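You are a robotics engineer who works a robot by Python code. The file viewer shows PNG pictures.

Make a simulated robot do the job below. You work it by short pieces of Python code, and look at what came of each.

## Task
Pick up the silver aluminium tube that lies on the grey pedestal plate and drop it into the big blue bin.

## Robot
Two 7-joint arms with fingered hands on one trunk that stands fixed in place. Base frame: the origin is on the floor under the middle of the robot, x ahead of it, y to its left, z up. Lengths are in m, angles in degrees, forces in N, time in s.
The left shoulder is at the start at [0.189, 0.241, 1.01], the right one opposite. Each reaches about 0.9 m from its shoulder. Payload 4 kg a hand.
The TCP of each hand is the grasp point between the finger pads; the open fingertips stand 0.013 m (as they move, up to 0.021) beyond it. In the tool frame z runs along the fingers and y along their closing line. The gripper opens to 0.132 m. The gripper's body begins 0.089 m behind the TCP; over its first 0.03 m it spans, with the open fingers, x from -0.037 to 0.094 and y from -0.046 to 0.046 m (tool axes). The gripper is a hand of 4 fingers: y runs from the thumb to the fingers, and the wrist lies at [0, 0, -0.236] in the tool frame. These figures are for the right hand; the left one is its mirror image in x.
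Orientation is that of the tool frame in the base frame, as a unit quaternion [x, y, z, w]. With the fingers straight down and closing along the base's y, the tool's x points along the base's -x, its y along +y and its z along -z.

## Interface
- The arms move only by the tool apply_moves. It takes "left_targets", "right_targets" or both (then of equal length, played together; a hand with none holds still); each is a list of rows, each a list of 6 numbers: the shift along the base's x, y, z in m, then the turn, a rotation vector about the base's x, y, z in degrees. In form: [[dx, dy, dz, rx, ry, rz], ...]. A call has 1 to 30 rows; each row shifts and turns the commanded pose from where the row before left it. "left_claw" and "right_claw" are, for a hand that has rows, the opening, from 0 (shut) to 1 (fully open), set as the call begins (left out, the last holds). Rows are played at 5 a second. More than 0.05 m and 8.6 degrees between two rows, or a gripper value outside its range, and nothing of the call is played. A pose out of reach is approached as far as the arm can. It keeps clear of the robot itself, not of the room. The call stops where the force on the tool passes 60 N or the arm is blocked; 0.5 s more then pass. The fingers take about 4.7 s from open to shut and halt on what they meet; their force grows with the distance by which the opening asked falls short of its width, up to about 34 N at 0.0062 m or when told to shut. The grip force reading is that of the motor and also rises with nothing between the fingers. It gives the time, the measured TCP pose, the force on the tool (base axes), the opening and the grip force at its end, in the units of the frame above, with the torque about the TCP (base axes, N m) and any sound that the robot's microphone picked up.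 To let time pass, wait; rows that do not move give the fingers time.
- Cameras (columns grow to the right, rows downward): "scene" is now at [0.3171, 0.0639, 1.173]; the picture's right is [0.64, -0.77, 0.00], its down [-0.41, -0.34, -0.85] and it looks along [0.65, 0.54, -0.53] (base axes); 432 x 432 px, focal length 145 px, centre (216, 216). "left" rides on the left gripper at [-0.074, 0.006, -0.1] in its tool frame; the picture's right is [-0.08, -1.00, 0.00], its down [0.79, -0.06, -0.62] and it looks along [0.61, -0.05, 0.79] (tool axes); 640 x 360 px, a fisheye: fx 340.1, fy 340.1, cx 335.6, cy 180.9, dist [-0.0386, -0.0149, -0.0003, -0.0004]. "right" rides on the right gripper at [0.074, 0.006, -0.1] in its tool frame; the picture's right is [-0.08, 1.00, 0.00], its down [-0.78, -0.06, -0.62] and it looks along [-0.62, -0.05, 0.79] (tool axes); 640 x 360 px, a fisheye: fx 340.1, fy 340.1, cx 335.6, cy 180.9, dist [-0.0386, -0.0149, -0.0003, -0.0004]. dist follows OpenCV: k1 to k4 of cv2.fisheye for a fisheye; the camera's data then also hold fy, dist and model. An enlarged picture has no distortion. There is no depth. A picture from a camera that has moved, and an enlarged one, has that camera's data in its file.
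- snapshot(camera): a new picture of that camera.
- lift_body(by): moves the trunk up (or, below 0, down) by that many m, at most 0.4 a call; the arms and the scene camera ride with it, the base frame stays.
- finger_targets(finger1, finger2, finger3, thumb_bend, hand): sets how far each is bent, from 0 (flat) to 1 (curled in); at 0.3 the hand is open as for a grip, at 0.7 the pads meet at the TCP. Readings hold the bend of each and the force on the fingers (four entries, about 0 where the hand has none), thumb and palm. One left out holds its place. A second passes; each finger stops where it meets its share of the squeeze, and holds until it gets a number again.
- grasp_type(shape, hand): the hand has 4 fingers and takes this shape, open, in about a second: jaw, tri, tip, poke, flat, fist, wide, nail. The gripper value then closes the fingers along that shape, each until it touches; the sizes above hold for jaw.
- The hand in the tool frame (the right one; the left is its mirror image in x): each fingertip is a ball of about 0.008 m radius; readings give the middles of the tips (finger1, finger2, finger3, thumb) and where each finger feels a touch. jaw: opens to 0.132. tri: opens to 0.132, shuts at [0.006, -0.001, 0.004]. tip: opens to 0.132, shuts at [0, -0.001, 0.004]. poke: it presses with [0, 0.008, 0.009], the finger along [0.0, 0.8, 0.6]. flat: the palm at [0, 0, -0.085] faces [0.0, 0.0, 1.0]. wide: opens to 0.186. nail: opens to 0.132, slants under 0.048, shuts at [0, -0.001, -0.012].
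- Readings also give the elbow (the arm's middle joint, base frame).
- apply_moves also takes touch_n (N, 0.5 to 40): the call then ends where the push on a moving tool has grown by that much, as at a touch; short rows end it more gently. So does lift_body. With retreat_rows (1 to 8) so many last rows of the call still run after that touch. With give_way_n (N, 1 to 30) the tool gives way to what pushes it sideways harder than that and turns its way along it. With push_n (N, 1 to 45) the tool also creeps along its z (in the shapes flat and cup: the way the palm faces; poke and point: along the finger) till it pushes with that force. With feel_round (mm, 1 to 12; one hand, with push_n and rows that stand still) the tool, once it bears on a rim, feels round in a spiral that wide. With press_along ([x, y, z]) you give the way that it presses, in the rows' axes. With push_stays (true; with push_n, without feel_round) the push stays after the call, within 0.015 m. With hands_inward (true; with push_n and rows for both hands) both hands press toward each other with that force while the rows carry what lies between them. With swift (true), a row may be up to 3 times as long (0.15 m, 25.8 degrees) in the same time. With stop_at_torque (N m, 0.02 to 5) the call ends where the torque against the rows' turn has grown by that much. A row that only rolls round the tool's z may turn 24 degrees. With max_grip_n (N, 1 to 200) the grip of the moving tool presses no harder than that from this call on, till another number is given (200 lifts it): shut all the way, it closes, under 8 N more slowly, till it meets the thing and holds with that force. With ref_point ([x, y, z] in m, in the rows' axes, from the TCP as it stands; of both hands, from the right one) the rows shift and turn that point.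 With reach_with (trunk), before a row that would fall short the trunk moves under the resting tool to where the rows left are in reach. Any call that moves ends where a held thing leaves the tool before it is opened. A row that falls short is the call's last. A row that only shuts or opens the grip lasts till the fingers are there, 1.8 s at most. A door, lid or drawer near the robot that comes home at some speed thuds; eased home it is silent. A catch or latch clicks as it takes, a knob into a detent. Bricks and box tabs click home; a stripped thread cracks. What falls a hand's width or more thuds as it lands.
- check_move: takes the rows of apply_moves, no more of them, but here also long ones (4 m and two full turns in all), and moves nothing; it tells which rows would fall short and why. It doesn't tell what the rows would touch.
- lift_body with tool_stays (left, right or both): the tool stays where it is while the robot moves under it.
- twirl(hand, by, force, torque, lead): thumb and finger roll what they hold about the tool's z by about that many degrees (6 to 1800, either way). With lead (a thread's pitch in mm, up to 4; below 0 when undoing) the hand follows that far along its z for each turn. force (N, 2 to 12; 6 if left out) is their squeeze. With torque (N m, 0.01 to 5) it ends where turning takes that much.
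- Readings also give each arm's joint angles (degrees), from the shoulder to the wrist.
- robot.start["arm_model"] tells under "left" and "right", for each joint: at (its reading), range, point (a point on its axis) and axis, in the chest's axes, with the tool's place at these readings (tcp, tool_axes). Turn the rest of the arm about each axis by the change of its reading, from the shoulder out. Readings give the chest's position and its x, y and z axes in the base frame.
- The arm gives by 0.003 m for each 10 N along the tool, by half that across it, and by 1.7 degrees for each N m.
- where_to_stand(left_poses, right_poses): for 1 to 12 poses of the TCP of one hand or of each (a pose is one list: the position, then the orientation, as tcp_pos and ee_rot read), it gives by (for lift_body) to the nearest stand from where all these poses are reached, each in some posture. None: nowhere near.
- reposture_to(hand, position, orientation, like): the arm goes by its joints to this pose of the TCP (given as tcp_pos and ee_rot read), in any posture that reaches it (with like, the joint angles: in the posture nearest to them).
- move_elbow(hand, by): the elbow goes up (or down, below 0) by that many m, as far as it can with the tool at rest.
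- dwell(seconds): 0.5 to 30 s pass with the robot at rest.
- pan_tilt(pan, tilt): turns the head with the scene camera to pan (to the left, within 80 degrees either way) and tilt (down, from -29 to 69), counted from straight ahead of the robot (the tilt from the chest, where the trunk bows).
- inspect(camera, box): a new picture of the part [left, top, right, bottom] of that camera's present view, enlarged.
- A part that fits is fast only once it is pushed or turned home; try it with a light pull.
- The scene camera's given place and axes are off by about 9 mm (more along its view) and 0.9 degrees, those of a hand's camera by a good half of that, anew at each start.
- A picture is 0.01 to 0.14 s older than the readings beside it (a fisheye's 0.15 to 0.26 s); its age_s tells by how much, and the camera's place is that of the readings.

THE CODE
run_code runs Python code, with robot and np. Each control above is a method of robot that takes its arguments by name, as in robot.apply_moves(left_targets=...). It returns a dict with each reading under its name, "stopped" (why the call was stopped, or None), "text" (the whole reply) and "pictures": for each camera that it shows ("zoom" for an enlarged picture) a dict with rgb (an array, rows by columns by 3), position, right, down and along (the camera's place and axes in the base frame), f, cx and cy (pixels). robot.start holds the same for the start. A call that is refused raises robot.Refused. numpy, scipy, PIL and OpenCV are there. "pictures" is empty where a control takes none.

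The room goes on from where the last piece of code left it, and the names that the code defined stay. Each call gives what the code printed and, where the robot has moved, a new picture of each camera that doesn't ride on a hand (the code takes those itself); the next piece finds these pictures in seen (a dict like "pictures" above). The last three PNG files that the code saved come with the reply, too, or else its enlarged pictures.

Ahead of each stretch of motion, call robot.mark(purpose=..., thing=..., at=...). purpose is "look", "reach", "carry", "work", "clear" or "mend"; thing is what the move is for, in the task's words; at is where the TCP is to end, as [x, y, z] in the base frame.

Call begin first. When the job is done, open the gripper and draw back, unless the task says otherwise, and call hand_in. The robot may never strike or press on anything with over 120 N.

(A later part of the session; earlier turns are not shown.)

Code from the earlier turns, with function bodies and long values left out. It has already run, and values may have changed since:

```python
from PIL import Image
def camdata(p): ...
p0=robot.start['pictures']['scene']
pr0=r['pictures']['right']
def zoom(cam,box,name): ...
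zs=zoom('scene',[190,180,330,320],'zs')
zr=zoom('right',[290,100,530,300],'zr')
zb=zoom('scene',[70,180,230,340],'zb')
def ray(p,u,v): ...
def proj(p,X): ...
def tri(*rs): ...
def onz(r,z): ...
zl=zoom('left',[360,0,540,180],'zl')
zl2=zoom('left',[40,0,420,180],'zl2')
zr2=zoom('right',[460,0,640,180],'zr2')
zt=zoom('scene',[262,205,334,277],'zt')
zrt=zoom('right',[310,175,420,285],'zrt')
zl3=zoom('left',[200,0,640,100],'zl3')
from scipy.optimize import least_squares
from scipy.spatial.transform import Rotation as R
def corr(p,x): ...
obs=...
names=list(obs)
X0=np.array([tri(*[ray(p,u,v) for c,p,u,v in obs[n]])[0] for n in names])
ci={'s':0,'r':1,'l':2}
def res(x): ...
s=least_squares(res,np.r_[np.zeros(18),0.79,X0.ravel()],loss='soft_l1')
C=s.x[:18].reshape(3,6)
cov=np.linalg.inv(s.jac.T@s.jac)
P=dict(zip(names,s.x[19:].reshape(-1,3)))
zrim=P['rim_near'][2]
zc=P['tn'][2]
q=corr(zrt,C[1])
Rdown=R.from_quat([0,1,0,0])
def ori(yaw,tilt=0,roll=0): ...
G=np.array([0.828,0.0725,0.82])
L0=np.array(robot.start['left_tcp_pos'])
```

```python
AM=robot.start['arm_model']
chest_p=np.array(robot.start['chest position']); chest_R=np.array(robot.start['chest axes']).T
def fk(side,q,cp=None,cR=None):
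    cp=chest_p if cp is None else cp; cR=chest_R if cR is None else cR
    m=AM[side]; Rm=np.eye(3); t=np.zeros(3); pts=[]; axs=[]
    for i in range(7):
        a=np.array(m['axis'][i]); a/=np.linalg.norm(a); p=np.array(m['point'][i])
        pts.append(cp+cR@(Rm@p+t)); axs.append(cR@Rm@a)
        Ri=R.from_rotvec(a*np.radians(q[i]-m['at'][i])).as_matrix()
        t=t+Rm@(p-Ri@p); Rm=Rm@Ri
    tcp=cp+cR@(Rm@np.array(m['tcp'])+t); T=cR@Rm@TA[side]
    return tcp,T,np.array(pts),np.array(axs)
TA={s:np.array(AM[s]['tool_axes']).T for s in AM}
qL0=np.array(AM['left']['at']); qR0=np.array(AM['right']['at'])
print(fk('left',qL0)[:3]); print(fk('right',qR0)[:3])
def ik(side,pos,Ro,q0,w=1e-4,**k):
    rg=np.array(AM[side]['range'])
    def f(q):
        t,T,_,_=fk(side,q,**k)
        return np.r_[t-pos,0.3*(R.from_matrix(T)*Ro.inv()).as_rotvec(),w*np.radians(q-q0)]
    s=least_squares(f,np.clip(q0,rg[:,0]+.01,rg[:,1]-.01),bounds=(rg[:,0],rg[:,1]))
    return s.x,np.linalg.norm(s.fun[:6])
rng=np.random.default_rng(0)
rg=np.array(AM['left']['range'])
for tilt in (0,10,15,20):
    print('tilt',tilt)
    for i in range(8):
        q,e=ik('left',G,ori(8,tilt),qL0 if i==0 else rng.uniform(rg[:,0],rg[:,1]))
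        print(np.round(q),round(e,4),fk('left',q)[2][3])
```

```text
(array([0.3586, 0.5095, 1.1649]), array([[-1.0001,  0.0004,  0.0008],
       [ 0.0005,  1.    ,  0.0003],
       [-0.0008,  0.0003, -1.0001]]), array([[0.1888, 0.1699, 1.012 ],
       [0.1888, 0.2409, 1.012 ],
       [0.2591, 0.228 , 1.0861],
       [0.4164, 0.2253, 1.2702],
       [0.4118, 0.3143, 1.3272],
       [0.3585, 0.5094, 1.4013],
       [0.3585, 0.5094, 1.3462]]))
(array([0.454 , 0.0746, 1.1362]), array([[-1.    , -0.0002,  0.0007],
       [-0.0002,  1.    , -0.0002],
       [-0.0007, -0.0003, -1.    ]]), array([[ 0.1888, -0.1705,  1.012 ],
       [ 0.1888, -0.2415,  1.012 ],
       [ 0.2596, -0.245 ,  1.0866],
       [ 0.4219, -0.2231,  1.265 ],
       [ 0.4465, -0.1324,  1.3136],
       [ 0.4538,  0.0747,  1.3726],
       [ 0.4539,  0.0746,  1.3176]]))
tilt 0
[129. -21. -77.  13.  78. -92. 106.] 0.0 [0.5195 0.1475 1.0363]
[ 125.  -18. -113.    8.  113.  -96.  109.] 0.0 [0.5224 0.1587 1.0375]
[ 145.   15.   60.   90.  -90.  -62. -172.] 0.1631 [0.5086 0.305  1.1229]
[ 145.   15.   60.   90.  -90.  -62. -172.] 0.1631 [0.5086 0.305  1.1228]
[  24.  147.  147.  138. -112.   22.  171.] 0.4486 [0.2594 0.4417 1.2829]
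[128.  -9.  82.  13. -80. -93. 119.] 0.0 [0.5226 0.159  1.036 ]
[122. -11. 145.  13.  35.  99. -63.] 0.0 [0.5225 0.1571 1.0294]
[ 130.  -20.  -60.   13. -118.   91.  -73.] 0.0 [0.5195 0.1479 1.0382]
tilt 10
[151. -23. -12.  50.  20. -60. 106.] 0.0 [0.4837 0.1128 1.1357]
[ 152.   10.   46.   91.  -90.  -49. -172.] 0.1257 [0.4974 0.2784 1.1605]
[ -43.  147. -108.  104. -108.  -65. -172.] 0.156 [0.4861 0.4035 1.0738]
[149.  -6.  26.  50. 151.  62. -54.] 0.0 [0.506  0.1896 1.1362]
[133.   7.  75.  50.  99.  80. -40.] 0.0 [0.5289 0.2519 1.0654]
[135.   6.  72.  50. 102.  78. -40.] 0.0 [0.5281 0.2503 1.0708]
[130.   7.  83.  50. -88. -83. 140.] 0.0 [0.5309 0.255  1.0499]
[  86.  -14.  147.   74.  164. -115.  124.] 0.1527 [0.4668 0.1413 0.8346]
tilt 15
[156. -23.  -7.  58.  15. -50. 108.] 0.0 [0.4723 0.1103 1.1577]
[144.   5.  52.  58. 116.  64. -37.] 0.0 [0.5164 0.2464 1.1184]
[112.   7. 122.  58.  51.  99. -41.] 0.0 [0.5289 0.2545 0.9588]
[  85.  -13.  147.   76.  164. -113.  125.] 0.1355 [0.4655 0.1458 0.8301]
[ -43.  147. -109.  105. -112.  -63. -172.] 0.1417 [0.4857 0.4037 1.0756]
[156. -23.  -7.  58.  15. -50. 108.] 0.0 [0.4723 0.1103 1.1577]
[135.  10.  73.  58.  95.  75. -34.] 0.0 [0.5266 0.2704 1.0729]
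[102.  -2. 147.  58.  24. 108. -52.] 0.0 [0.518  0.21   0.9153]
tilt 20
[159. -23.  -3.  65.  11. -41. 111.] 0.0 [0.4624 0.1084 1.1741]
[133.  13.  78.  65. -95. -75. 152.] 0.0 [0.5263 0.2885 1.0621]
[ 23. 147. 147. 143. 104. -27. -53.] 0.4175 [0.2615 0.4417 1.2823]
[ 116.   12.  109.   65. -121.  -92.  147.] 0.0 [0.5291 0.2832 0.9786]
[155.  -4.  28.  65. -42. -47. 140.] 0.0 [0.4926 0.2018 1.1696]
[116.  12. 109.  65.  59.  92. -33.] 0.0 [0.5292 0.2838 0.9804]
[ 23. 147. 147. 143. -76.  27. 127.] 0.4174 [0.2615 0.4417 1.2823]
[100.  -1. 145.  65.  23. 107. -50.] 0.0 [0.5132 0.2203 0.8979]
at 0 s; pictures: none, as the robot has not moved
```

```python
from scipy.spatial.transform import Slerp
def bez(ctrl,n,ease=True):
    from math import comb
    ctrl=np.array(ctrl,float); k=len(ctrl)-1; t=np.linspace(0,1,400)
    B=sum(comb(k,i)*((1-t)**(k-i)*t**i)[:,None]*ctrl[i] for i in range(k+1))
    s=np.r_[0,np.cumsum(np.linalg.norm(np.diff(B,axis=0),axis=1))]; s/=max(s[-1],1e-9)
    v=np.ones(n)
    if ease:
        m=max(1,min(4,n//3))
        for i in range(m): v[i]=v[-1-i]=(i+1)/(m+1)
    u=np.r_[0,np.cumsum(v)/v.sum()]
    return np.array([np.interp(u,s,B[:,j]) for j in range(3)]).T,np.clip(u,0,1)
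def mkrows(ctrl,Ra,Rb,n,ease=True):
    Pp,u=bez(ctrl,n,ease); Rs=Slerp([0,1],R.concatenate([Ra,Rb]))(u)
    rows=[list(map(float,np.r_[Pp[i+1]-Pp[i],(Rs[i+1]*Rs[i].inv()).as_rotvec(degrees=True)])) for i in range(n)]
    return rows,Pp,Rs
R0=np.array(robot.start['right_tcp_pos'])
tilt=10
Rg=ori(8,tilt); pre=G-0.12*Rg.apply([0,0,1]); print(pre)
for Rend in ([0.56,-0.12,1.10],[0.58,-0.17,1.10],[0.60,-0.22,1.08]):
    lr,LP,LR=mkrows([L0,[0.62,0.50,1.14],[0.78,0.10,1.08],pre],Rdown,Rg,22)
    rr,RP,RR=mkrows([R0,Rend],Rdown,ori(15),12); rr+= [[0.]*6]*10
    dn=[list(0.04*Rg.apply([0,0,1]))+[0,0,0]]*3
    print(Rend,max(np.linalg.norm(np.array(lr)[:,:3],axis=1)),robot.check_move(left_targets=lr+dn,right_targets=rr+[[0.]*6]*3)['text'])
q=qL0
for p,r_ in zip(LP,LR):
    q,e=ik('left',p,r_,q,w=3e-3); print(p,np.round(q),round(e,4),fk('left',q)[2][3])
q=qR0
for p,r_ in zip(RP,RR):
    q,e=ik('right',p,r_,q,w=3e-3); print(p,np.round(q),round(e,4),fk('right',q)[2][3])
```

```text
[0.8074 0.0696 0.9382]
[0.56, -0.12, 1.1] 0.03985241641193951 left hand would fall short: row 8, 9, 10, 11, 12, 13, 14, 15, 16, 17, 18, 19, 20, 21, 22, 23, 24, 25 (row 8: the arm would meet the robot's body; short by 0.037 m and 1.0 degrees; the last pose is in reach with the trunk moved by 0.05 m; with reach_with the robot looks for a place from which the rows are in reach)
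left fingertips at the last pose, as now bent (base frame): [[0.842, 0.149, 0.82], [0.82, 0.145, 0.816], [0.797, 0.142, 0.812], [0.84, -0.003, 0.817]]
right fingertips at the last pose, as now bent (base frame): [[0.518, -0.054, 1.095], [0.54, -0.048, 1.095], [0.563, -0.042, 1.095], [0.579, -0.192, 1.096]]
[0.58, -0.17, 1.1] 0.03985241641193951 left hand would fall short: row 8, 9, 10, 11, 12, 13, 14, 15, 16, 17, 18, 19, 20, 21, 22, 23, 24, 25 (row 8: the arm would meet the robot's body; short by 0.037 m and 1.0 degrees; the last pose is in reach with the trunk moved by 0.05 m; with reach_with the robot looks for a place from which the rows are in reach)
left fingertips at the last pose, as now bent (base frame): [[0.842, 0.149, 0.82], [0.82, 0.145, 0.816], [0.797, 0.142, 0.812], [0.84, -0.003, 0.817]]
right fingertips at the last pose, as now bent (base frame): [[0.538, -0.104, 1.095], [0.56, -0.098, 1.095], [0.583, -0.092, 1.095], [0.599, -0.242, 1.096]]
[0.6, -0.22, 1.08] 0.03985241641193951 left hand would fall short: row 8, 9, 10, 11, 12, 13, 14, 15, 16, 17, 18, 19, 20, 21, 22, 23, 24, 25 (row 8: the arm would meet the robot's body; short by 0.037 m and 1.0 degrees; the last pose is in reach with the trunk moved by 0.05 m; with reach_with the robot looks for a place from which the rows are in reach)
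left fingertips at the last pose, as now bent (base frame): [[0.842, 0.149, 0.82], [0.82, 0.145, 0.816], [0.797, 0.142, 0.812], [0.84, -0.003, 0.817]]
right fingertips at the last pose, as now bent (base frame): [[0.558, -0.154, 1.075], [0.58, -0.148, 1.075], [0.603, -0.142, 1.075], [0.619, -0.292, 1.076]]
[0.3577 0.5103 1.1629] [ 170.   -7. -115.   92.   39. -110.  -15.] 0.0 [0.4168 0.2257 1.2698]
[0.3656 0.5099 1.1622] [ 169.   -7. -114.   92.   40. -110.  -14.] 0.0 [0.4194 0.225  1.2674]
[0.3814 0.5083 1.1607] [ 168.   -8. -114.   91.   41. -111.  -12.] 0.0 [0.4244 0.2231 1.2627]
[0.4048 0.5042 1.1583] [ 166.   -8. -113.   90.   44. -112.   -9.] 0.0 [0.4314 0.2192 1.2556]
[0.4353 0.4956 1.1546] [ 164.  -10. -111.   88.   47. -113.   -5.] 0.0 [0.4399 0.212  1.2461]
[0.4718 0.4804 1.1495] [ 162.  -11. -110.   87.   51. -115.    1.] 0.0 [0.4489 0.2005 1.2343]
[0.5062 0.4612 1.1437] [ 161.  -14. -107.   85.   54. -115.    7.] 0.0 [0.452  0.1849 1.2271]
[0.5384 0.4386 1.1373] [ 160.  -17. -105.   84.   57. -115.   14.] 0.0 [0.454  0.1687 1.2197]
[0.5685 0.4135 1.1303] [ 159.  -20. -103.   82.   60. -115.   20.] 0.0 [0.4556 0.1526 1.2112]
[0.5966 0.3863 1.1226] [ 157.  -23. -101.   81.   63. -115.   26.] 0.0 [0.4569 0.137  1.2018]
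[0.623  0.3577 1.1142] [ 157.  -23.  -98.   76.   66. -115.   33.] 0.0105 [0.4578 0.1345 1.1991]
[0.6477 0.3278 1.105 ] [ 157.  -23.  -94.   70.   68. -115.   41.] 0.0215 [0.4594 0.1347 1.1969]
[0.671 0.297 1.095] [ 156.  -23.  -92.   64.   71. -115.   50.] 0.0302 [0.4624 0.1348 1.1925]
[0.6929 0.2656 1.0839] [170. -23. -59.  63.  51. -99.  63.] 0.0228 [0.423  0.1308 1.2393]
[0.7135 0.2338 1.0715] [170. -23. -52.  59.  48. -96.  70.] 0.0229 [0.4248 0.1288 1.2366]
[0.7329 0.2019 1.0576] [170. -23. -44.  56.  45. -93.  77.] 0.0204 [0.4263 0.1262 1.2337]
[0.7511 0.1703 1.0417] [170. -23. -36.  54.  40. -88.  84.] 0.0154 [0.4274 0.1231 1.2308]
[0.7681 0.1394 1.0232] [170. -23. -27.  53.  34. -84.  91.] 0.0081 [0.4281 0.1195 1.2281]
[0.7837 0.1103 1.0009] [170. -23. -19.  54.  29. -78.  96.] 0.0 [0.4298 0.1161 1.2242]
[0.7948 0.0897 0.9792] [167. -23. -16.  51.  26. -76. 101.] 0.0 [0.4401 0.1146 1.2109]
[0.8019 0.0774 0.96  ] [165. -23. -14.  49.  23. -74. 103.] 0.0 [0.4473 0.1134 1.2007]
[0.8058 0.0716 0.9457] [163. -23. -12.  49.  22. -73. 105.] 0.0 [0.4513 0.1127 1.1946]
[0.8074 0.0696 0.9382] [163. -23. -12.  49.  21. -72. 105.] 0.0 [0.453  0.1124 1.1919]
[0.4542 0.0741 1.1346] [ 169.    2.  100.   79.  -45. -106.   -2.] 0.0 [ 0.4226 -0.2241  1.2644]
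[0.4578 0.0667 1.1332] [ 169.    3.   99.   80.  -45. -106.   -3.] 0.0 [ 0.4248 -0.2312  1.2628]
[0.4651 0.052  1.1305] [ 168.    6.   99.   82.  -46. -106.   -4.] 0.0 [ 0.4288 -0.2452  1.2592]
[0.4761 0.03   1.1264] [ 167.    9.   99.   85.  -47. -106.   -6.] 0.0 [ 0.4337 -0.2657  1.2531]
[0.4906 0.0006 1.121 ] [ 165.   13.   99.   88.  -48. -107.  -10.] 0.0 [ 0.4385 -0.2921  1.2439]
[ 0.5089 -0.0362  1.1141] [ 163.   19.   99.   90.  -50. -109.  -14.] 0.0 [ 0.4418 -0.3234  1.2311]
[ 0.5271 -0.0729  1.1073] [ 161.   24.   98.   92.  -52. -110.  -20.] 0.0 [ 0.4423 -0.3524  1.2172]
[ 0.5453 -0.1097  1.1005] [ 160.   28.   98.   93.  -54. -112.  -26.] 0.0 [ 0.4405 -0.3787  1.2031]
[ 0.5635 -0.1465  1.0937] [ 158.   33.   98.   93.  -57. -113.  -32.] 0.0 [ 0.4369 -0.4021  1.1891]
[ 0.5781 -0.1759  1.0882] [ 157.   36.   98.   92.  -60. -115.  -38.] 0.0 [ 0.4331 -0.4185  1.1784]
[ 0.5891 -0.1979  1.0841] [ 156.   38.   96.   91.  -61. -115.  -43.] 0.0 [ 0.4281 -0.4297  1.1733]
[ 0.5964 -0.2126  1.0814] [ 157.   40.   95.   90.  -62. -115.  -47.] 0.0 [ 0.4243 -0.4364  1.1709]
[ 0.6  -0.22  1.08] [ 157.   40.   94.   89.  -62. -115.  -48.] 0.0 [ 0.4224 -0.4396  1.1697]
at 0 s; pictures: scene
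```

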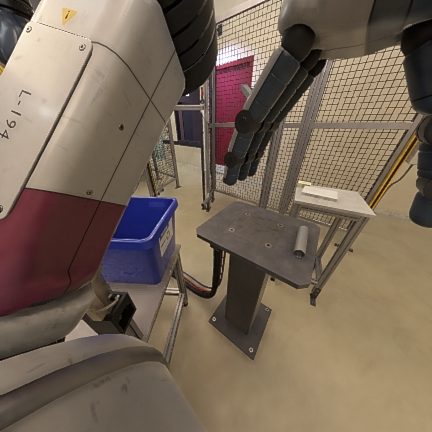

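```python
tilt=12
Rg=ori(8,tilt); pre=G+[-0.02,-0.003,0.12]
qg,e=ik('left',G,Rg,np.array([144,5,52,58,-64,-64,143.])); print(qg,e,fk('left',qg)[2][3])
qp,e=ik('left',pre,Rg,qg); print(qp,e,fk('left',qp)[2][3])
Ps=[];Rs=[]
for u in np.linspace(0,1,21):
    q=qL0+u*(qp-qL0); t,T,pts,_=fk('left',q); Ps.append(t);Rs.append(R.from_matrix(T))
    print(t,(Rs[-1]*Rdown.inv()).as_rotvec(degrees=True).round(),pts[3],pts[5])
lr=[list(map(float,np.r_[Ps[i+1]-Ps[i],(Rs[i+1]*Rs[i].inv()).as_rotvec(degrees=True)])) for i in range(20)]
rr,RP,RR=mkrows([R0,[0.58,-0.17,1.10]],Rdown,ori(15),12); rr+=[[0.]*6]*8
print(robot.check_move(left_targets=lr,right_targets=rr)['text'])
```

```text
[142.4684   3.8603  53.3035  53.2162 -61.7647 -68.0538 139.0817] 1.95338671567461e-08 [0.5194 0.2397 1.1089]
[152.6345   4.365   57.1881  52.579  -57.6363 -78.8603 137.4188] 1.1397393370070116e-08 [0.4963 0.2415 1.1673]
[0.3586 0.5095 1.1649] [ 0. -0. -0.] [0.4164 0.2253 1.2702] [0.3585 0.5094 1.4013]
[0.3753 0.5132 1.1379] [-4.  8.  2.] [0.4234 0.2303 1.264 ] [0.4064 0.5293 1.3716]
[0.3922 0.5153 1.1117] [-6. 15.  3.] [0.4304 0.2347 1.2575] [0.454  0.5416 1.3383]
[0.4098 0.5159 1.0864] [-7. 23.  4.] [0.4372 0.2385 1.2506] [0.5004 0.546  1.3026]
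[0.4286 0.5148 1.0615] [-6. 30.  4.] [0.4438 0.2415 1.2436] [0.5446 0.5425 1.2655]
[0.4489 0.5119 1.0369] [-4. 36.  3.] [0.4501 0.2439 1.2365] [0.5861 0.5314 1.2283]
[0.4709 0.5065 1.0124] [-1. 40.  2.] [0.4561 0.2456 1.2293] [0.6242 0.5132 1.1921]
[0.4947 0.4981 0.9881] [ 3. 44.  0.] [0.4616 0.2467 1.2222] [0.6584 0.4884 1.1582]
[0.5201 0.4861 0.964 ] [ 7. 46. -2.] [0.4668 0.2473 1.2154] [0.6884 0.458  1.1275]
[0.5469 0.4699 0.9407] [11. 46. -4.] [0.4715 0.2473 1.2087] [0.714  0.4229 1.101 ]
[0.5747 0.4492 0.9186] [15. 45. -6.] [0.4758 0.247  1.2025] [0.7352 0.3843 1.0795]
[0.603  0.4237 0.8986] [19. 42. -8.] [0.4796 0.2463 1.1966] [0.7519 0.3433 1.0636]
[0.6314 0.3933 0.8813] [22. 37. -9.] [0.483  0.2454 1.1912] [0.7644 0.3012 1.0537]
[0.6592 0.3583 0.8679] [ 23.  32. -10.] [0.4859 0.2443 1.1864] [0.7729 0.2594 1.0499]
[0.686  0.3195 0.8592] [ 24.  26. -10.] [0.4884 0.2433 1.1821] [0.7779 0.2189 1.0523]
[0.7113 0.2776 0.8562] [23. 19. -9.] [0.4905 0.2422 1.1783] [0.7797 0.181  1.0607]
[0.7348 0.2339 0.8594] [21. 12. -8.] [0.4922 0.2414 1.1751] [0.7789 0.1468 1.0746]
[0.7563 0.1897 0.8693] [18.  6. -5.] [0.4937 0.2408 1.1724] [0.776  0.1171 1.0934]
[0.7756 0.1465 0.8862] [13. -1. -2.] [0.4948 0.2406 1.1703] [0.7714 0.0928 1.1164]
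[0.7928 0.1059 0.91  ] [ 7. -7.  3.] [0.4957 0.2408 1.1686] [0.7657 0.0745 1.1426]
[0.808  0.0695 0.94  ] [  1. -12.   8.] [0.4963 0.2415 1.1673] [0.7594 0.0626 1.1712]
left hand would fall short: row 10, 11, 12, 13, 14, 15, 16, 17, 18, 19, 20 (row 10: the arm would meet the robot's body; short by 0.029 m and 3.0 degrees; another posture of the arm reaches the last pose; with reach_with the robot looks for a place from which the rows are in reach)
left fingertips at the last pose, as now bent (base frame): [[0.821, 0.146, 0.938], [0.799, 0.143, 0.934], [0.776, 0.14, 0.929], [0.819, -0.005, 0.935]]
right fingertips at the last pose, as now bent (base frame): [[0.538, -0.104, 1.095], [0.56, -0.098, 1.095], [0.583, -0.092, 1.095], [0.599, -0.242, 1.096]]
at 0 s; pictures: scene
```

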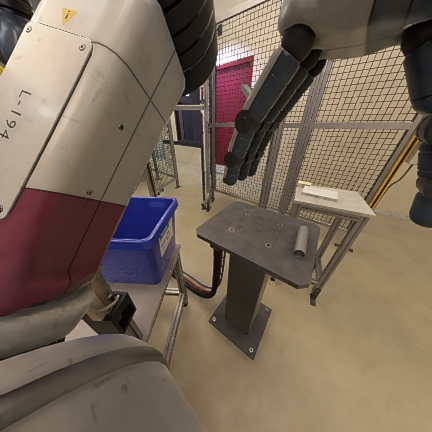

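```python
S=np.array([0.189,0.241,1.012])
def short(r):
    return ' | '.join(f"{k}: {v}" for k,v in r.items() if 'short' in k) or r['text'].split('\n')[0]
import re
def brief(r):
    s=short(r); return re.sub(r'row (\d+)(, \d+)*',lambda m:'row '+m.group(1)+('..'+m.group(2)[2:] if m.group(2) else ''),s).replace('with reach_with the robot looks for a place from which the rows are in reach','')
rr,RP,RR=mkrows([R0,[0.58,-0.17,1.10]],Rdown,ori(15),12)
for tilt in (12,20):
  Rg=ori(8,tilt)
  for c1,c2 in [([0.62,0.60,1.05],[0.80,0.30,1.0]),([0.60,0.70,1.08],[0.82,0.40,1.02]),([0.65,0.65,1.14],[0.84,0.40,1.08]),([0.55,0.60,1.0],[0.80,0.40,0.96]),([0.70,0.55,1.0],[0.80,0.35,0.97])]:
    lr,LP,LR=mkrows([L0,c1,c2,pre],Rdown,Rg,24)
    W=LP-0.236*LR.apply([0,0,1])
    dn=[list((G-pre)/3)+[0,0,0]]*3
    print(tilt,c1,c2,np.linalg.norm(W-S,axis=1)[::4].round(2),brief(robot.check_move(left_targets=lr+dn,right_targets=rr+[[0.]*6]*15)))
```

```text
12 [0.62, 0.6, 1.05] [0.8, 0.3, 1.0] [0.5  0.51 0.54 0.56 0.58 0.6  0.62] left hand would fall short: row 12..24 (row 12: the arm would meet the robot's body; short by 0.007 m and 0.0 degrees; the last pose is in reach with the trunk moved by 0.05 m; )
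12 [0.6, 0.7, 1.08] [0.82, 0.4, 1.02] [0.5  0.53 0.58 0.59 0.6  0.61 0.62] left hand would fall short: row 15..24 (row 15: the arm would meet the robot's body; short by 0.026 m and 0.0 degrees; the last pose is in reach with the trunk moved by 0.05 m; )
12 [0.65, 0.65, 1.14] [0.84, 0.4, 1.08] [0.5  0.54 0.61 0.63 0.62 0.62 0.62] left hand would fall short: row 16..21 (row 16: the arm would meet the robot's body; short by 0.005 m and 0.0 degrees; the last pose is in reach with the trunk moved by 0.05 m; )
12 [0.55, 0.6, 1.0] [0.8, 0.4, 0.96] [0.5  0.5  0.51 0.54 0.57 0.6  0.62] left hand would fall short: row 12..24 (row 12: the arm would meet the robot's body; short by 0.009 m and 0.0 degrees; the last pose is in reach with the trunk moved by 0.05 m; )
12 [0.7, 0.55, 1.0] [0.8, 0.35, 0.97] [0.5  0.5  0.53 0.56 0.58 0.6  0.62] left hand would fall short: row 13..24 (row 13: the arm would meet the robot's body; short by 0.008 m and 0.0 degrees; the last pose is in reach with the trunk moved by 0.05 m; )
20 [0.62, 0.6, 1.05] [0.8, 0.3, 1.0] [0.5  0.51 0.53 0.54 0.55 0.58 0.59] left hand would fall short: row 12..24 (row 12: the arm would meet the robot's body; short by 0.026 m and 1.0 degrees; another posture of the arm reaches the last pose; )
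20 [0.6, 0.7, 1.08] [0.82, 0.4, 1.02] [0.5  0.53 0.57 0.58 0.57 0.58 0.59] left hand would fall short: row 14..24 (row 14: the arm would meet the robot's body; short by 0.022 m and 1.0 degrees; another posture of the arm reaches the last pose; )
20 [0.65, 0.65, 1.14] [0.84, 0.4, 1.08] [0.5  0.54 0.6  0.61 0.6  0.59 0.59] left hand would fall short: row 15..24 (row 15: the arm would meet the robot's body; short by 0.014 m and 0.0 degrees; another posture of the arm reaches the last pose; )
20 [0.55, 0.6, 1.0] [0.8, 0.4, 0.96] [0.5  0.5  0.51 0.52 0.54 0.57 0.59] left hand would fall short: row 11..24 (row 11: the arm would meet the robot's body; short by 0.01 m and 0.0 degrees; another posture of the arm reaches the last pose; )
20 [0.7, 0.55, 1.0] [0.8, 0.35, 0.97] [0.5  0.5  0.52 0.55 0.56 0.57 0.59] left hand would fall short: row 13..24 (row 13: the arm would meet the robot's body; short by 0.039 m and 1.0 degrees; another posture of the arm reaches the last pose; )
at 0 s; pictures: scene
```

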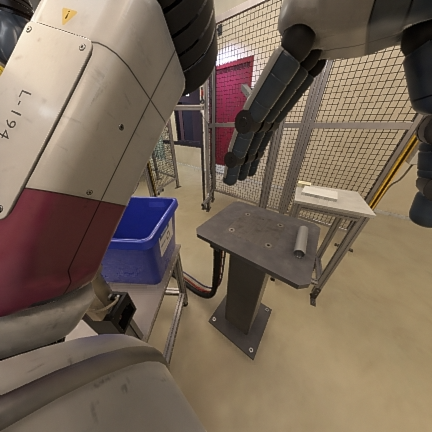

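```python
for tilt in (6,10):
  Rg=ori(8,tilt)
  for pre_ in (G+[-0.03,-0.004,0.12],):
   for c1,c2 in [([0.68,0.62,1.16],[0.84,0.36,1.10]),([0.66,0.62,1.16],[0.84,0.42,1.12]),([0.70,0.60,1.16],[0.82,0.35,1.16]),([0.66,0.56,1.16],[0.84,0.38,1.16]),([0.72,0.62,1.12],[0.86,0.36,1.06]),([0.62,0.55,1.16],[0.88,0.42,1.12])]:
    lr,LP,LR=mkrows([L0,c1,c2,pre_],Rdown,Rg,24)
    W=LP-0.236*LR.apply([0,0,1])
    dn=[list((G-pre_)/3)+[0,0,0]]*3
    print(tilt,c1,c2,np.linalg.norm(W-S,axis=1)[::3].round(3),round(np.linalg.norm(np.diff(LP,axis=0),axis=1).sum(),2),brief(robot.check_move(left_targets=lr+dn,right_targets=rr+[[0.]*6]*15)))
```

```text
6 [0.68, 0.62, 1.16] [0.84, 0.36, 1.1] [0.501 0.524 0.579 0.625 0.645 0.646 0.64  0.633 0.632] 0.82 left hand would fall short: row 18 (row 18: the arm would meet the robot's body; short by 0.034 m and 0.0 degrees; another posture of the arm reaches the last pose; )
6 [0.66, 0.62, 1.16] [0.84, 0.42, 1.12] [0.501 0.525 0.583 0.632 0.653 0.65  0.639 0.632 0.632] 0.83 left hand would fall short: row 18 (row 18: the arm would meet the robot's body; short by 0.03 m and 0.0 degrees; another posture of the arm reaches the last pose; )
6 [0.7, 0.6, 1.16] [0.82, 0.35, 1.16] [0.501 0.523 0.579 0.63  0.654 0.653 0.642 0.634 0.632] 0.82 left hand would fall short: row 18 (row 18: the arm would meet the robot's body; short by 0.028 m and 0.0 degrees; another posture of the arm reaches the last pose; )
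6 [0.66, 0.56, 1.16] [0.84, 0.38, 1.16] [0.501 0.521 0.572 0.621 0.65  0.655 0.645 0.635 0.632] 0.81 left hand would fall short: row 18 (row 18: the arm would meet the robot's body; short by 0.02 m and 0.0 degrees; another posture of the arm reaches the last pose; )
6 [0.72, 0.62, 1.12] [0.86, 0.36, 1.06] [0.501 0.52  0.57  0.619 0.646 0.651 0.643 0.635 0.632] 0.83 left hand would fall short: row 18 (row 18: the arm would meet the robot's body; short by 0.016 m and 0.0 degrees; another posture of the arm reaches the last pose; )
6 [0.62, 0.55, 1.16] [0.88, 0.42, 1.12] [0.501 0.52  0.568 0.616 0.648 0.657 0.649 0.637 0.632] 0.81 every row is in reach
10 [0.68, 0.62, 1.16] [0.84, 0.36, 1.1] [0.501 0.524 0.577 0.62  0.638 0.636 0.627 0.619 0.617] 0.82 left hand would fall short: row 17 (row 17: the arm would meet the robot's body; short by 0.031 m and 0.0 degrees; the last pose is in reach with the trunk moved by 0.05 m; )
10 [0.66, 0.62, 1.16] [0.84, 0.42, 1.12] [0.501 0.525 0.581 0.628 0.645 0.64  0.627 0.618 0.617] 0.83 left hand would fall short: row 17 (row 17: the arm would meet the robot's body; short by 0.023 m and 0.0 degrees; the last pose is in reach with the trunk moved by 0.05 m; )
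10 [0.7, 0.6, 1.16] [0.82, 0.35, 1.16] [0.501 0.523 0.577 0.626 0.647 0.643 0.63  0.619 0.617] 0.82 left hand would fall short: row 17 (row 17: the arm would meet the robot's body; short by 0.025 m and 0.0 degrees; the last pose is in reach with the trunk moved by 0.05 m; )
10 [0.66, 0.56, 1.16] [0.84, 0.38, 1.16] [0.501 0.52  0.57  0.617 0.643 0.645 0.633 0.621 0.617] 0.81 left hand would fall short: row 17 (row 17: the arm would meet the robot's body; short by 0.019 m and 0.0 degrees; the last pose is in reach with the trunk moved by 0.05 m; )
10 [0.72, 0.62, 1.12] [0.86, 0.36, 1.06] [0.501 0.52  0.568 0.614 0.639 0.641 0.631 0.62  0.617] 0.83 left hand would fall short: row 17 (row 17: the arm would meet the robot's body; short by 0.009 m and 0.0 degrees; the last pose is in reach with the trunk moved by 0.05 m; )
10 [0.62, 0.55, 1.16] [0.88, 0.42, 1.12] [0.501 0.52  0.566 0.611 0.641 0.647 0.637 0.622 0.617] 0.81 left hand would fall short: row 18 (row 18: the arm would meet the robot's body; short by 0.04 m and 1.0 degrees; the last pose is in reach with the trunk moved by 0.05 m; )
at 0 s; pictures: scene
```

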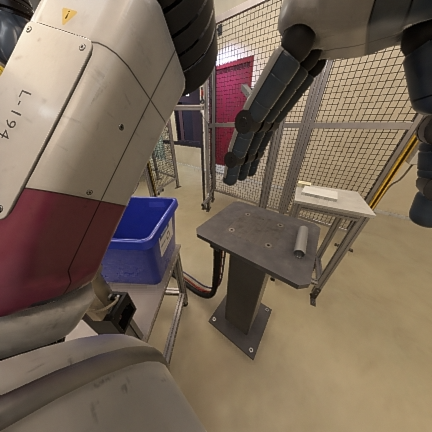

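```python
Rg=ori(8,6); pre_=G+[-0.025,-0.003,0.115]
for n in (26,29):
   for c1,c2 in [([0.62,0.55,1.16],[0.88,0.42,1.12]),([0.62,0.55,1.14],[0.90,0.42,1.08]),([0.64,0.56,1.12],[0.90,0.40,1.04]),([0.66,0.56,1.10],[0.91,0.40,1.02]),([0.62,0.56,1.14],[0.91,0.42,1.09]),([0.64,0.58,1.10],[0.92,0.42,1.0])]:
    lr,LP,LR=mkrows([L0,c1,c2,pre_],Rdown,Rg,n)
    W=LP-0.236*LR.apply([0,0,1])
    dn=[list((G-pre_))+[0,0,0]]
    print(n,c1,c2,np.linalg.norm(W-S,axis=1).max().round(3),round(np.linalg.norm(np.diff(LP,axis=0),axis=1).sum(),2),brief(robot.check_move(left_targets=lr+dn,right_targets=rr+[[0.]*6]*(n+1-12))))
```

```text
26 [0.62, 0.55, 1.16] [0.88, 0.42, 1.12] 0.658 0.81 left hand would fall short: row 20 (row 20: the arm would meet the robot's body; short by 0.014 m and 0.0 degrees; another posture of the arm reaches the last pose; )
26 [0.62, 0.55, 1.14] [0.9, 0.42, 1.08] 0.657 0.81 left hand would fall short: row 20 (row 20: the arm would meet the robot's body; short by 0.005 m and 0.0 degrees; another posture of the arm reaches the last pose; )
26 [0.64, 0.56, 1.12] [0.9, 0.4, 1.04] 0.652 0.81 left hand would fall short: row 20 (row 20: the arm would meet the robot's body; short by 0.014 m and 0.0 degrees; another posture of the arm reaches the last pose; )
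26 [0.66, 0.56, 1.1] [0.91, 0.4, 1.02] 0.654 0.82 left hand would fall short: row 20 (row 20: the arm would meet the robot's body; short by 0.003 m and 0.0 degrees; another posture of the arm reaches the last pose; )
26 [0.62, 0.56, 1.14] [0.91, 0.42, 1.09] 0.663 0.82 left hand would fall short: row 16..22 (row 16: the arm is stretched; short by 0.013 m and 0.0 degrees; another posture of the arm reaches the last pose; )
26 [0.64, 0.58, 1.1] [0.92, 0.42, 1.0] 0.654 0.83 every row is in reach
29 [0.62, 0.55, 1.16] [0.88, 0.42, 1.12] 0.658 0.81 left hand would fall short: row 23 (row 23: the arm would meet the robot's body; short by 0.032 m and 0.0 degrees; another posture of the arm reaches the last pose; )
29 [0.62, 0.55, 1.14] [0.9, 0.42, 1.08] 0.657 0.81 left hand would fall short: row 23 (row 23: the arm would meet the robot's body; short by 0.022 m and 0.0 degrees; another posture of the arm reaches the last pose; )
29 [0.64, 0.56, 1.12] [0.9, 0.4, 1.04] 0.652 0.81 every row is in reach
29 [0.66, 0.56, 1.1] [0.91, 0.4, 1.02] 0.654 0.82 left hand would fall short: row 23 (row 23: the arm would meet the robot's body; short by 0.021 m and 0.0 degrees; another posture of the arm reaches the last pose; )
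29 [0.62, 0.56, 1.14] [0.91, 0.42, 1.09] 0.663 0.82 left hand would fall short: row 17..23 (row 17: the arm is stretched; short by 0.008 m and 0.0 degrees; another posture of the arm reaches the last pose; )
29 [0.64, 0.58, 1.1] [0.92, 0.42, 1.0] 0.654 0.83 left hand would fall short: row 23 (row 23: the arm would meet the robot's body; short by 0.022 m and 0.0 degrees; another posture of the arm reaches the last pose; )
at 0 s; pictures: scene
```

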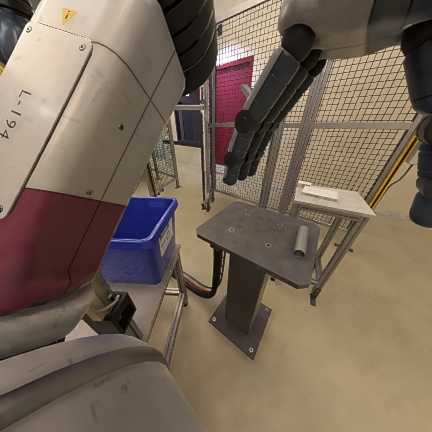

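```python
def mkrows2(ctrl,Ra,Rb,n,bump):
    Pp,u=bez(ctrl,n); Rs=Slerp([0,1],R.concatenate([Ra,Rb]))(u)
    Rs=R.from_rotvec(np.sin(np.pi*u)[:,None]*np.array(bump,float),degrees=True)*Rs
    rows=[list(map(float,np.r_[Pp[i+1]-Pp[i],(Rs[i+1]*Rs[i].inv()).as_rotvec(degrees=True)])) for i in range(n)]
    return rows,Pp,Rs
n=26
for bump in ([0,10,0],[-15,0,0],[-15,10,0],[-10,20,0],[-25,15,0],[-20,25,0]):
   for c1,c2 in [([0.55,0.48,1.10],[0.80,0.25,1.02]),([0.60,0.52,1.10],[0.84,0.32,1.02]),([0.62,0.55,1.10],[0.87,0.38,1.02])]:
    lr,LP,LR=mkrows2([L0,c1,c2,pre_],Rdown,Rg,n,bump)
    W=LP-0.236*LR.apply([0,0,1])
    print(bump,c1,c2,np.linalg.norm(W-S,axis=1)[[9,13,17]].round(3),brief(robot.check_move(left_targets=lr+dn,right_targets=rr+[[0.]*6]*(n+1-12)))[:130])
```

```text
[0, 10, 0] [0.55, 0.48, 1.1] [0.8, 0.25, 1.02] [0.537 0.573 0.607] left hand would fall short: row 9..27 (row 9: the arm would meet the robot's body; short by 0.022 m and 0.0 degrees; another postu
[0, 10, 0] [0.6, 0.52, 1.1] [0.84, 0.32, 1.02] [0.57  0.612 0.64 ] left hand would fall short: row 19 (row 19: the arm would meet the robot's body; short by 0.008 m and 0.0 degrees; another posture
[0, 10, 0] [0.62, 0.55, 1.1] [0.87, 0.38, 1.02] [0.592 0.64  0.662] left hand would fall short: row 17..25 (row 17: joint 6 at its end (1 is at the shoulder); short by 0.012 m and 0.0 degrees; anoth
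[-15, 0, 0] [0.55, 0.48, 1.1] [0.8, 0.25, 1.02] [0.531 0.551 0.577] left hand would fall short: row 12..27 (row 12: the arm would meet the robot's body; short by 0.009 m and 0.0 degrees; another pos
[-15, 0, 0] [0.6, 0.52, 1.1] [0.84, 0.32, 1.02] [0.565 0.593 0.612] left hand would fall short: row 18..23 (row 18: the arm would meet the robot's body; short by 0.017 m and 1.0 degrees; another pos
[-15, 0, 0] [0.62, 0.55, 1.1] [0.87, 0.38, 1.02] [0.589 0.622 0.635] left hand would fall short: row 20 (row 20: the arm would meet the robot's body; short by 0.031 m and 1.0 degrees; another posture
[-15, 10, 0] [0.55, 0.48, 1.1] [0.8, 0.25, 1.02] [0.553 0.583 0.608] left hand would fall short: row 18..22 (row 18: the arm would meet the robot's body; short by 0.029 m and 2.0 degrees; another pos
[-15, 10, 0] [0.6, 0.52, 1.1] [0.84, 0.32, 1.02] [0.588 0.626 0.643] left hand would fall short: row 21 (row 21: the arm would meet the robot's body; short by 0.03 m and 2.0 degrees; another posture 
[-15, 10, 0] [0.62, 0.55, 1.1] [0.87, 0.38, 1.02] [0.612 0.655 0.666] left hand would fall short: row 15..18 (row 15: joint 6 at its end (1 is at the shoulder); short by 0.024 m and 0.0 degrees; anoth
[-10, 20, 0] [0.55, 0.48, 1.1] [0.8, 0.25, 1.02] [0.569 0.61  0.637] left hand would fall short: row 21 (row 21: the arm would meet the robot's body; short by 0.031 m and 3.0 degrees; another posture
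[-10, 20, 0] [0.6, 0.52, 1.1] [0.84, 0.32, 1.02] [0.604 0.652 0.672] left hand would fall short: row 13..20 (row 13: joint 1, 6 at its end (1 is at the shoulder); short by 0.022 m and 1.0 degrees; an
[-10, 20, 0] [0.62, 0.55, 1.1] [0.87, 0.38, 1.02] [0.627 0.681 0.695] left hand would fall short: row 10..21 (row 10: joint 1, 6 at its end (1 is at the shoulder); short by 0.012 m and 2.0 degrees; an
[-25, 15, 0] [0.55, 0.48, 1.1] [0.8, 0.25, 1.02] [0.573 0.604 0.623] left hand would fall short: row 6..21 (row 6: joint 1, 6 at its end (1 is at the shoulder); short by 0.029 m and 3.0 degrees; anot
[-25, 15, 0] [0.6, 0.52, 1.1] [0.84, 0.32, 1.02] [0.609 0.648 0.66 ] left hand would fall short: row 5..13 (row 5: joint 1, 6 at its end (1 is at the shoulder); short by 0.008 m and 1.0 degrees; anot
[-25, 15, 0] [0.62, 0.55, 1.1] [0.87, 0.38, 1.02] [0.634 0.679 0.684] left hand would fall short: row 5..20 (row 5: joint 1, 6 at its end (1 is at the shoulder); short by 0.011 m and 2.0 degrees; anot
[-20, 25, 0] [0.55, 0.48, 1.1] [0.8, 0.25, 1.02] [0.588 0.629 0.651] left hand would fall short: row 6..15 (row 6: joint 1, 6 at its end (1 is at the shoulder); short by 0.007 m and 1.0 degrees; anot
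[-20, 25, 0] [0.6, 0.52, 1.1] [0.84, 0.32, 1.02] [0.624 0.673 0.688] left hand would fall short: row 6..21 (row 6: joint 1, 6 at its end (1 is at the shoulder); short by 0.021 m and 3.0 degrees; anot
[-20, 25, 0] [0.62, 0.55, 1.1] [0.87, 0.38, 1.02] [0.648 0.703 0.711] left hand would fall short: row 6..21 (row 6: joint 1, 6 at its end (1 is at the shoulder); short by 0.024 m and 3.0 degrees; anot
at 0 s; pictures: scene
```

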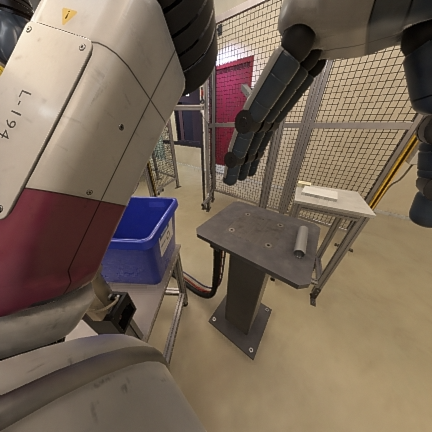

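```python
import time; t0=time.time()
def mkrows3(ctrl,Ra,Rb,n,bump,pk):
    Pp,u=bez(ctrl,n); Rs=Slerp([0,1],R.concatenate([Ra,Rb]))(u)
    w=np.sin(np.pi*u**(np.log(.5)/np.log(pk)))**2
    Rs=R.from_rotvec(w[:,None]*np.array(bump,float),degrees=True)*Rs
    rows=[list(map(float,np.r_[Pp[i+1]-Pp[i],(Rs[i+1]*Rs[i].inv()).as_rotvec(degrees=True)])) for i in range(n)]
    return rows,Pp,Rs
out=[]
for bump in ([-15,15,0],[-20,20,0],[-12,24,0],[-25,12,0]):
  for pk in (0.5,0.6):
   for c1,c2 in [([0.53,0.48,1.06],[0.78,0.25,1.0]),([0.56,0.51,1.06],[0.81,0.29,1.0])]:
    o=[]
    for n in (22,26):
        lr,LP,LR=mkrows3([L0,c1,c2,pre_],Rdown,Rg,n,bump,pk)
        o.append(brief(robot.check_move(left_targets=lr+dn,right_targets=rr+[[0.]*6]*(n+1-12))).replace('left hand would fall short: ','')[:85])
    print(bump,pk,c1,o)
print(time.time()-t0)
```

```text
[-15, 15, 0] 0.5 [0.53, 0.48, 1.06] ["row 14..19 (row 14: the arm would meet the robot's body; short by 0.029 m and 2.0 deg", "row 17..21 (row 17: the arm would meet the robot's body; short by 0.031 m and 3.0 deg"]
[-15, 15, 0] 0.5 [0.56, 0.51, 1.06] ["row 16 (row 16: the arm would meet the robot's body; short by 0.034 m and 3.0 degrees", "row 19 (row 19: the arm would meet the robot's body; short by 0.031 m and 3.0 degrees"]
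[-15, 15, 0] 0.6 [0.53, 0.48, 1.06] ["row 8..23 (row 8: the arm would meet the robot's body; short by 0.024 m and 2.0 degre", "row 9..27 (row 9: the arm would meet the robot's body; short by 0.013 m and 1.0 degre"]
[-15, 15, 0] 0.6 [0.56, 0.51, 1.06] ["row 17 (row 17: the arm would meet the robot's body; short by 0.036 m and 4.0 degrees", "row 20 (row 20: the arm would meet the robot's body; short by 0.03 m and 3.0 degrees;"]
[-20, 20, 0] 0.5 [0.53, 0.48, 1.06] ["row 16..20 (row 16: the arm would meet the robot's body; short by 0.036 m and 5.0 deg", "row 18..24 (row 18: the arm would meet the robot's body; short by 0.005 m and 1.0 deg"]
[-20, 20, 0] 0.5 [0.56, 0.51, 1.06] ["row 17 (row 17: the arm would meet the robot's body; short by 0.016 m and 2.0 degrees", "row 20 (row 20: the arm would meet the robot's body; short by 0.009 m and 1.0 degrees"]
[-20, 20, 0] 0.6 [0.53, 0.48, 1.06] ["row 17 (row 17: the arm would meet the robot's body; short by 0.027 m and 4.0 degrees", "row 20 (row 20: the arm would meet the robot's body; short by 0.021 m and 3.0 degrees"]
[-20, 20, 0] 0.6 [0.56, 0.51, 1.06] ["row 18 (row 18: the arm would meet the robot's body; short by 0.025 m and 4.0 degrees", "row 21 (row 21: the arm would meet the robot's body; short by 0.007 m and 1.0 degrees"]
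[-12, 24, 0] 0.5 [0.53, 0.48, 1.06] ["row 15 (row 15: the arm would meet the robot's body; short by 0.006 m and 1.0 degrees", "row 18 (row 18: the arm would meet the robot's body; short by 0.007 m and 1.0 degrees"]
[-12, 24, 0] 0.5 [0.56, 0.51, 1.06] ["row 18 (row 18: the arm would meet the robot's body; short by 0.036 m and 4.0 degrees", "row 21 (row 21: the arm would meet the robot's body; short by 0.018 m and 2.0 degrees"]
[-12, 24, 0] 0.6 [0.53, 0.48, 1.06] ["row 8..23 (row 8: the arm would meet the robot's body; short by 0.026 m and 2.0 degre", "row 9..27 (row 9: the arm would meet the robot's body; short by 0.015 m and 1.0 degre"]
[-12, 24, 0] 0.6 [0.56, 0.51, 1.06] ['every row is in reach', 'row 16 (row 16: joint 6 at its end (1 is at the shoulder); short by 0.016 m and 0.0 d']
[-25, 12, 0] 0.5 [0.53, 0.48, 1.06] ["row 15..19 (row 15: the arm would meet the robot's body; short by 0.036 m and 4.0 deg", "row 18..21 (row 18: the arm would meet the robot's body; short by 0.029 m and 4.0 deg"]
[-25, 12, 0] 0.5 [0.56, 0.51, 1.06] ["row 16 (row 16: the arm would meet the robot's body; short by 0.019 m and 3.0 degrees", "row 19 (row 19: the arm would meet the robot's body; short by 0.02 m and 3.0 degrees;"]
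[-25, 12, 0] 0.6 [0.53, 0.48, 1.06] ["row 16..19 (row 16: the arm would meet the robot's body; short by 0.015 m and 2.0 deg", "row 19..22 (row 19: the arm would meet the robot's body; short by 0.017 m and 2.0 deg"]
[-25, 12, 0] 0.6 [0.56, 0.51, 1.06] ["row 17 (row 17: the arm would meet the robot's body; short by 0.029 m and 4.0 degrees", "row 20 (row 20: the arm would meet the robot's body; short by 0.021 m and 3.0 degrees"]
25.624183654785156
at 0 s; pictures: scene
```

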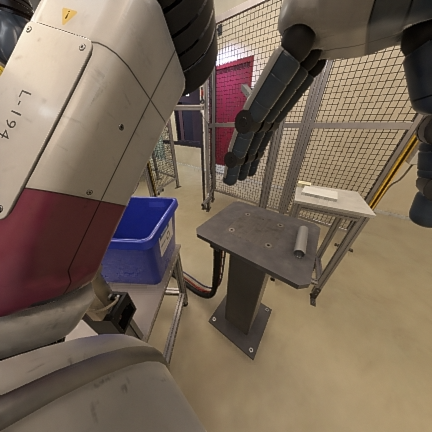

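```python
n=26
lr,LP,LR=mkrows([L0,[0.64,0.58,1.10],[0.92,0.42,1.0],pre_],Rdown,Rg,n)
rrows=rr+[[0.]*6]*(n-12)
c=robot.check_move(left_targets=lr,right_targets=rrows); print(brief(c))
if 'every row' in c['text']:
    robot.mark(purpose='reach',thing='silver aluminium tube',at=[float(v) for v in pre_])
    r=robot.apply_moves(left_targets=lr,right_targets=rrows,left_claw=0.62)
    print(r['text'])
    pl1=robot.snapshot(camera='left')['pictures']['left']; pr1=robot.snapshot(camera='right')['pictures']['right']
    Image.fromarray(pl1['rgb']).resize((1280,720),Image.LANCZOS).save('l1.png')
    Image.fromarray(pr1['rgb']).resize((1280,720),Image.LANCZOS).save('r1.png')
```

```text
every row is in reach
clock: 4.5
left_tcp_pos: [0.83, 0.2227, 0.968]
left_ee_rot: [-0.056, 0.998, 0.004, 0.042]
left_ft_force: [0.3, 0.1, 0.6]
left_wrist_torque: [-0.02, 0.03, -0.01]
left_opening: 0.0819
left_grip_force: 0.1
left_shape: jaw
left_bend: [0.45, 0.45, 0.45, 0.45]
left_finger forces: [0.1, 0.0, 0.0, 0.0, 0.0, 0.0]
left_fingertips: [[-0.0234, 0.0486, 0.0059], [0.0004, 0.0478, 0.0057], [0.0222, 0.0494, 0.0063], [-0.0003, -0.0499, 0.0038]]
left_joint angles: [141.5, -17.2, -85.4, 32.1, 81.9, -100.7, 81.3]
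left_elbow: [0.5113, 0.1687, 1.1137]
left hand out of reach, approached as far as the arm can: row 20 (row 20: the arm would meet the robot's body; short by 0.011 m and 0.0 degrees)
right_tcp_pos: [0.5787, -0.1688, 1.1009]
right_ee_rot: [-0.132, 0.991, 0.001, 0.001]
right_ft_force: [0.4, -0.5, -0.2]
right_wrist_torque: [-0.04, -0.02, -0.05]
right_opening: 0.1318
right_grip_force: 0.1
right_shape: jaw
right_bend: [0.3, 0.3, 0.3, 0.3]
right_finger forces: [0.0, 0.0, 0.0, 0.0, 0.0, 0.0]
right_fingertips: [[0.0233, 0.0738, 0.005], [-0.0005, 0.0736, 0.0049], [-0.024, 0.0742, 0.005], [0.0004, -0.075, 0.0048]]
right_joint angles: [158.3, 34.2, 96.7, 89.1, -58.6, -115.0, -41.3]
right_elbow: [0.4324, -0.4099, 1.1909]
left joints allow a turn about the tool's z of: [250.0, -50.0]
right joints allow a turn about the tool's z of: [220.0, -130.0]
trunk travel left (down, up): [-0.033, 0.318]
chest position: [0.1716, -0.0, 1.0234]
chest axes: [[0.8386, -0.0002, -0.5448], [0.0001, 1.0, -0.0003], [0.5448, 0.0002, 0.8386]]
head pan, tilt: [39.6, 32.3]
at 5 s; pictures: scene, l1.png, r1.png
```

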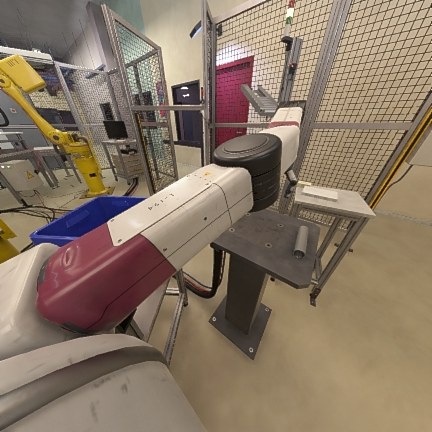

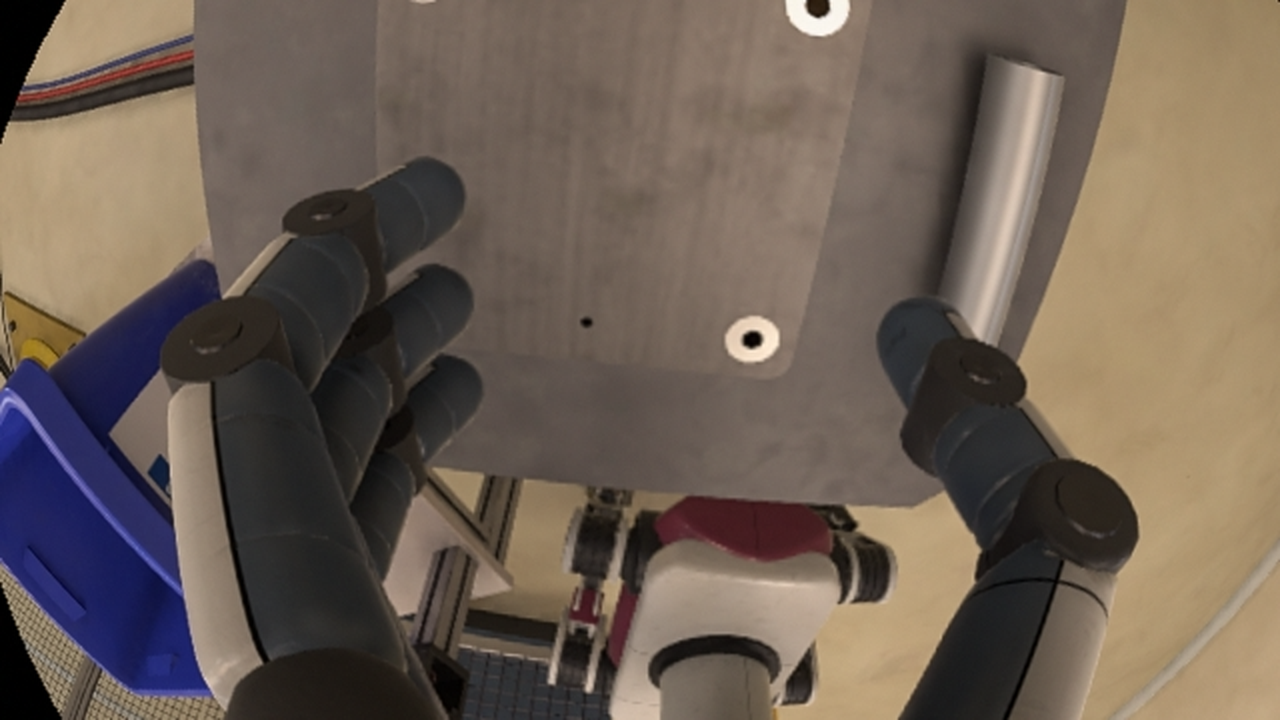

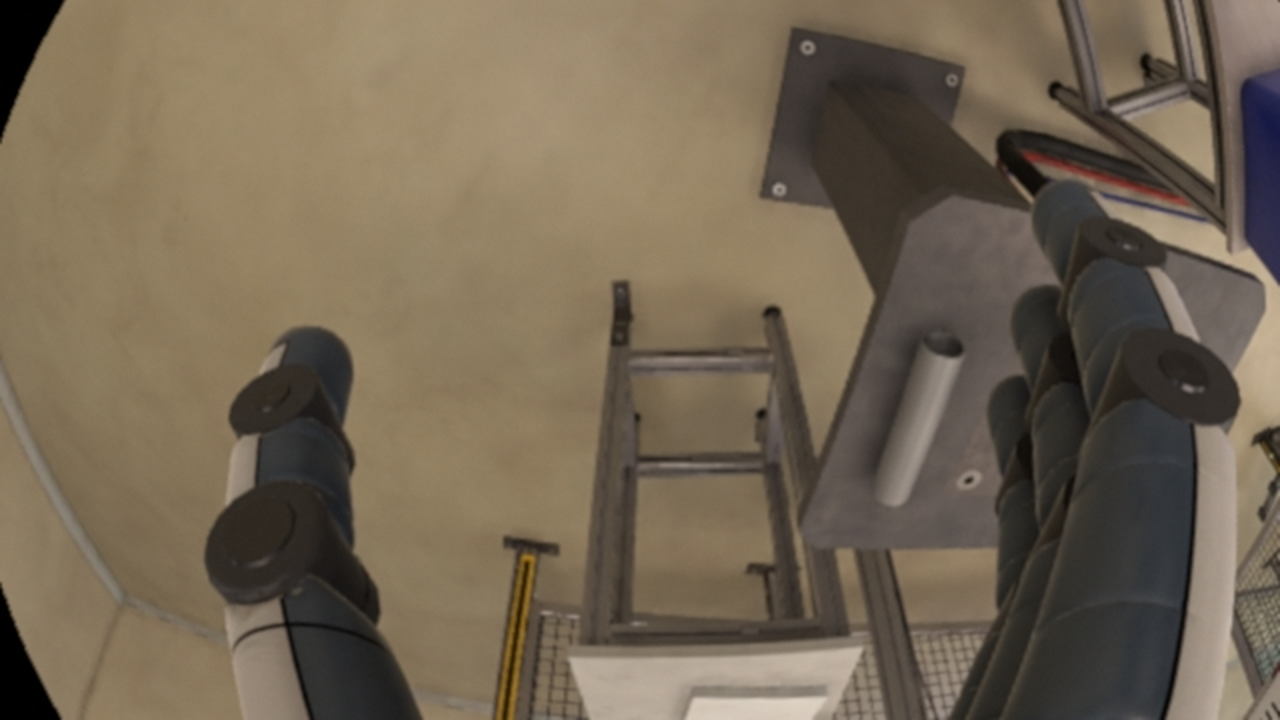

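```python
st=r
zl4=zoom('left',[280,0,560,260],'zl4')
zr4=zoom('right',[390,90,520,280],'zr4')
Image.fromarray(zl4['rgb']).resize((1280,1280),Image.LANCZOS).save('zl4.png')
Image.fromarray(zr4['rgb']).resize((1280,1280),Image.LANCZOS).save('zr4.png')
zb2=zoom('scene',[10,150,190,330],'zb2')
L1=np.array(st['left_tcp_pos']); Q1=R.from_quat(st['left_ee_rot'])
for n in (6,8,12):
    lr,LP,LR=mkrows([L1,[0.825,0.10,0.96],pre_],Q1,Rg,n)
    print(brief(robot.check_move(left_targets=lr+dn)))
print(robot.check_move(left_targets=[[0.]*6])['text'])
```

```text
zl4 (640, 640, 3) {'position': [0.8918, 0.2363, 1.0741], 'right': [0.1901, -0.9818, 0.0046], 'down': [-0.8217, -0.1565, 0.5481], 'along': [-0.5374, -0.108, -0.8364], 'f': 565.5, 'cx': 105.0, 'cy': 453.6, 'age_s': 0.221}
zr4 (640, 640, 3) {'position': [0.5074, -0.1819, 1.2006], 'right': [-0.1848, 0.9827, 0.0011], 'down': [0.7733, 0.1447, 0.6173], 'along': [0.6065, 0.1149, -0.7867], 'f': 977.1, 'cx': -70.4, 'cy': 305.0, 'age_s': 0.229}
zb2 (432, 432, 3) {'position': [0.3165, 0.0643, 1.1736], 'right': [0.6374, -0.7705, 0.0003], 'down': [-0.4111, -0.3404, -0.8456], 'along': [0.6517, 0.5389, -0.5338], 'f': 347.4, 'cx': 494.4, 'cy': 158.4, 'age_s': 0.049}
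every row is in reach
every row is in reach
every row is in reach
every row is in reach
left fingertips at the last pose, as now bent (base frame): [[0.849, 0.275, 0.966], [0.826, 0.272, 0.964], [0.803, 0.271, 0.962], [0.837, 0.175, 0.966]]
at 5 s; pictures: scene, zl4.png, zr4.png, zb2.png
```

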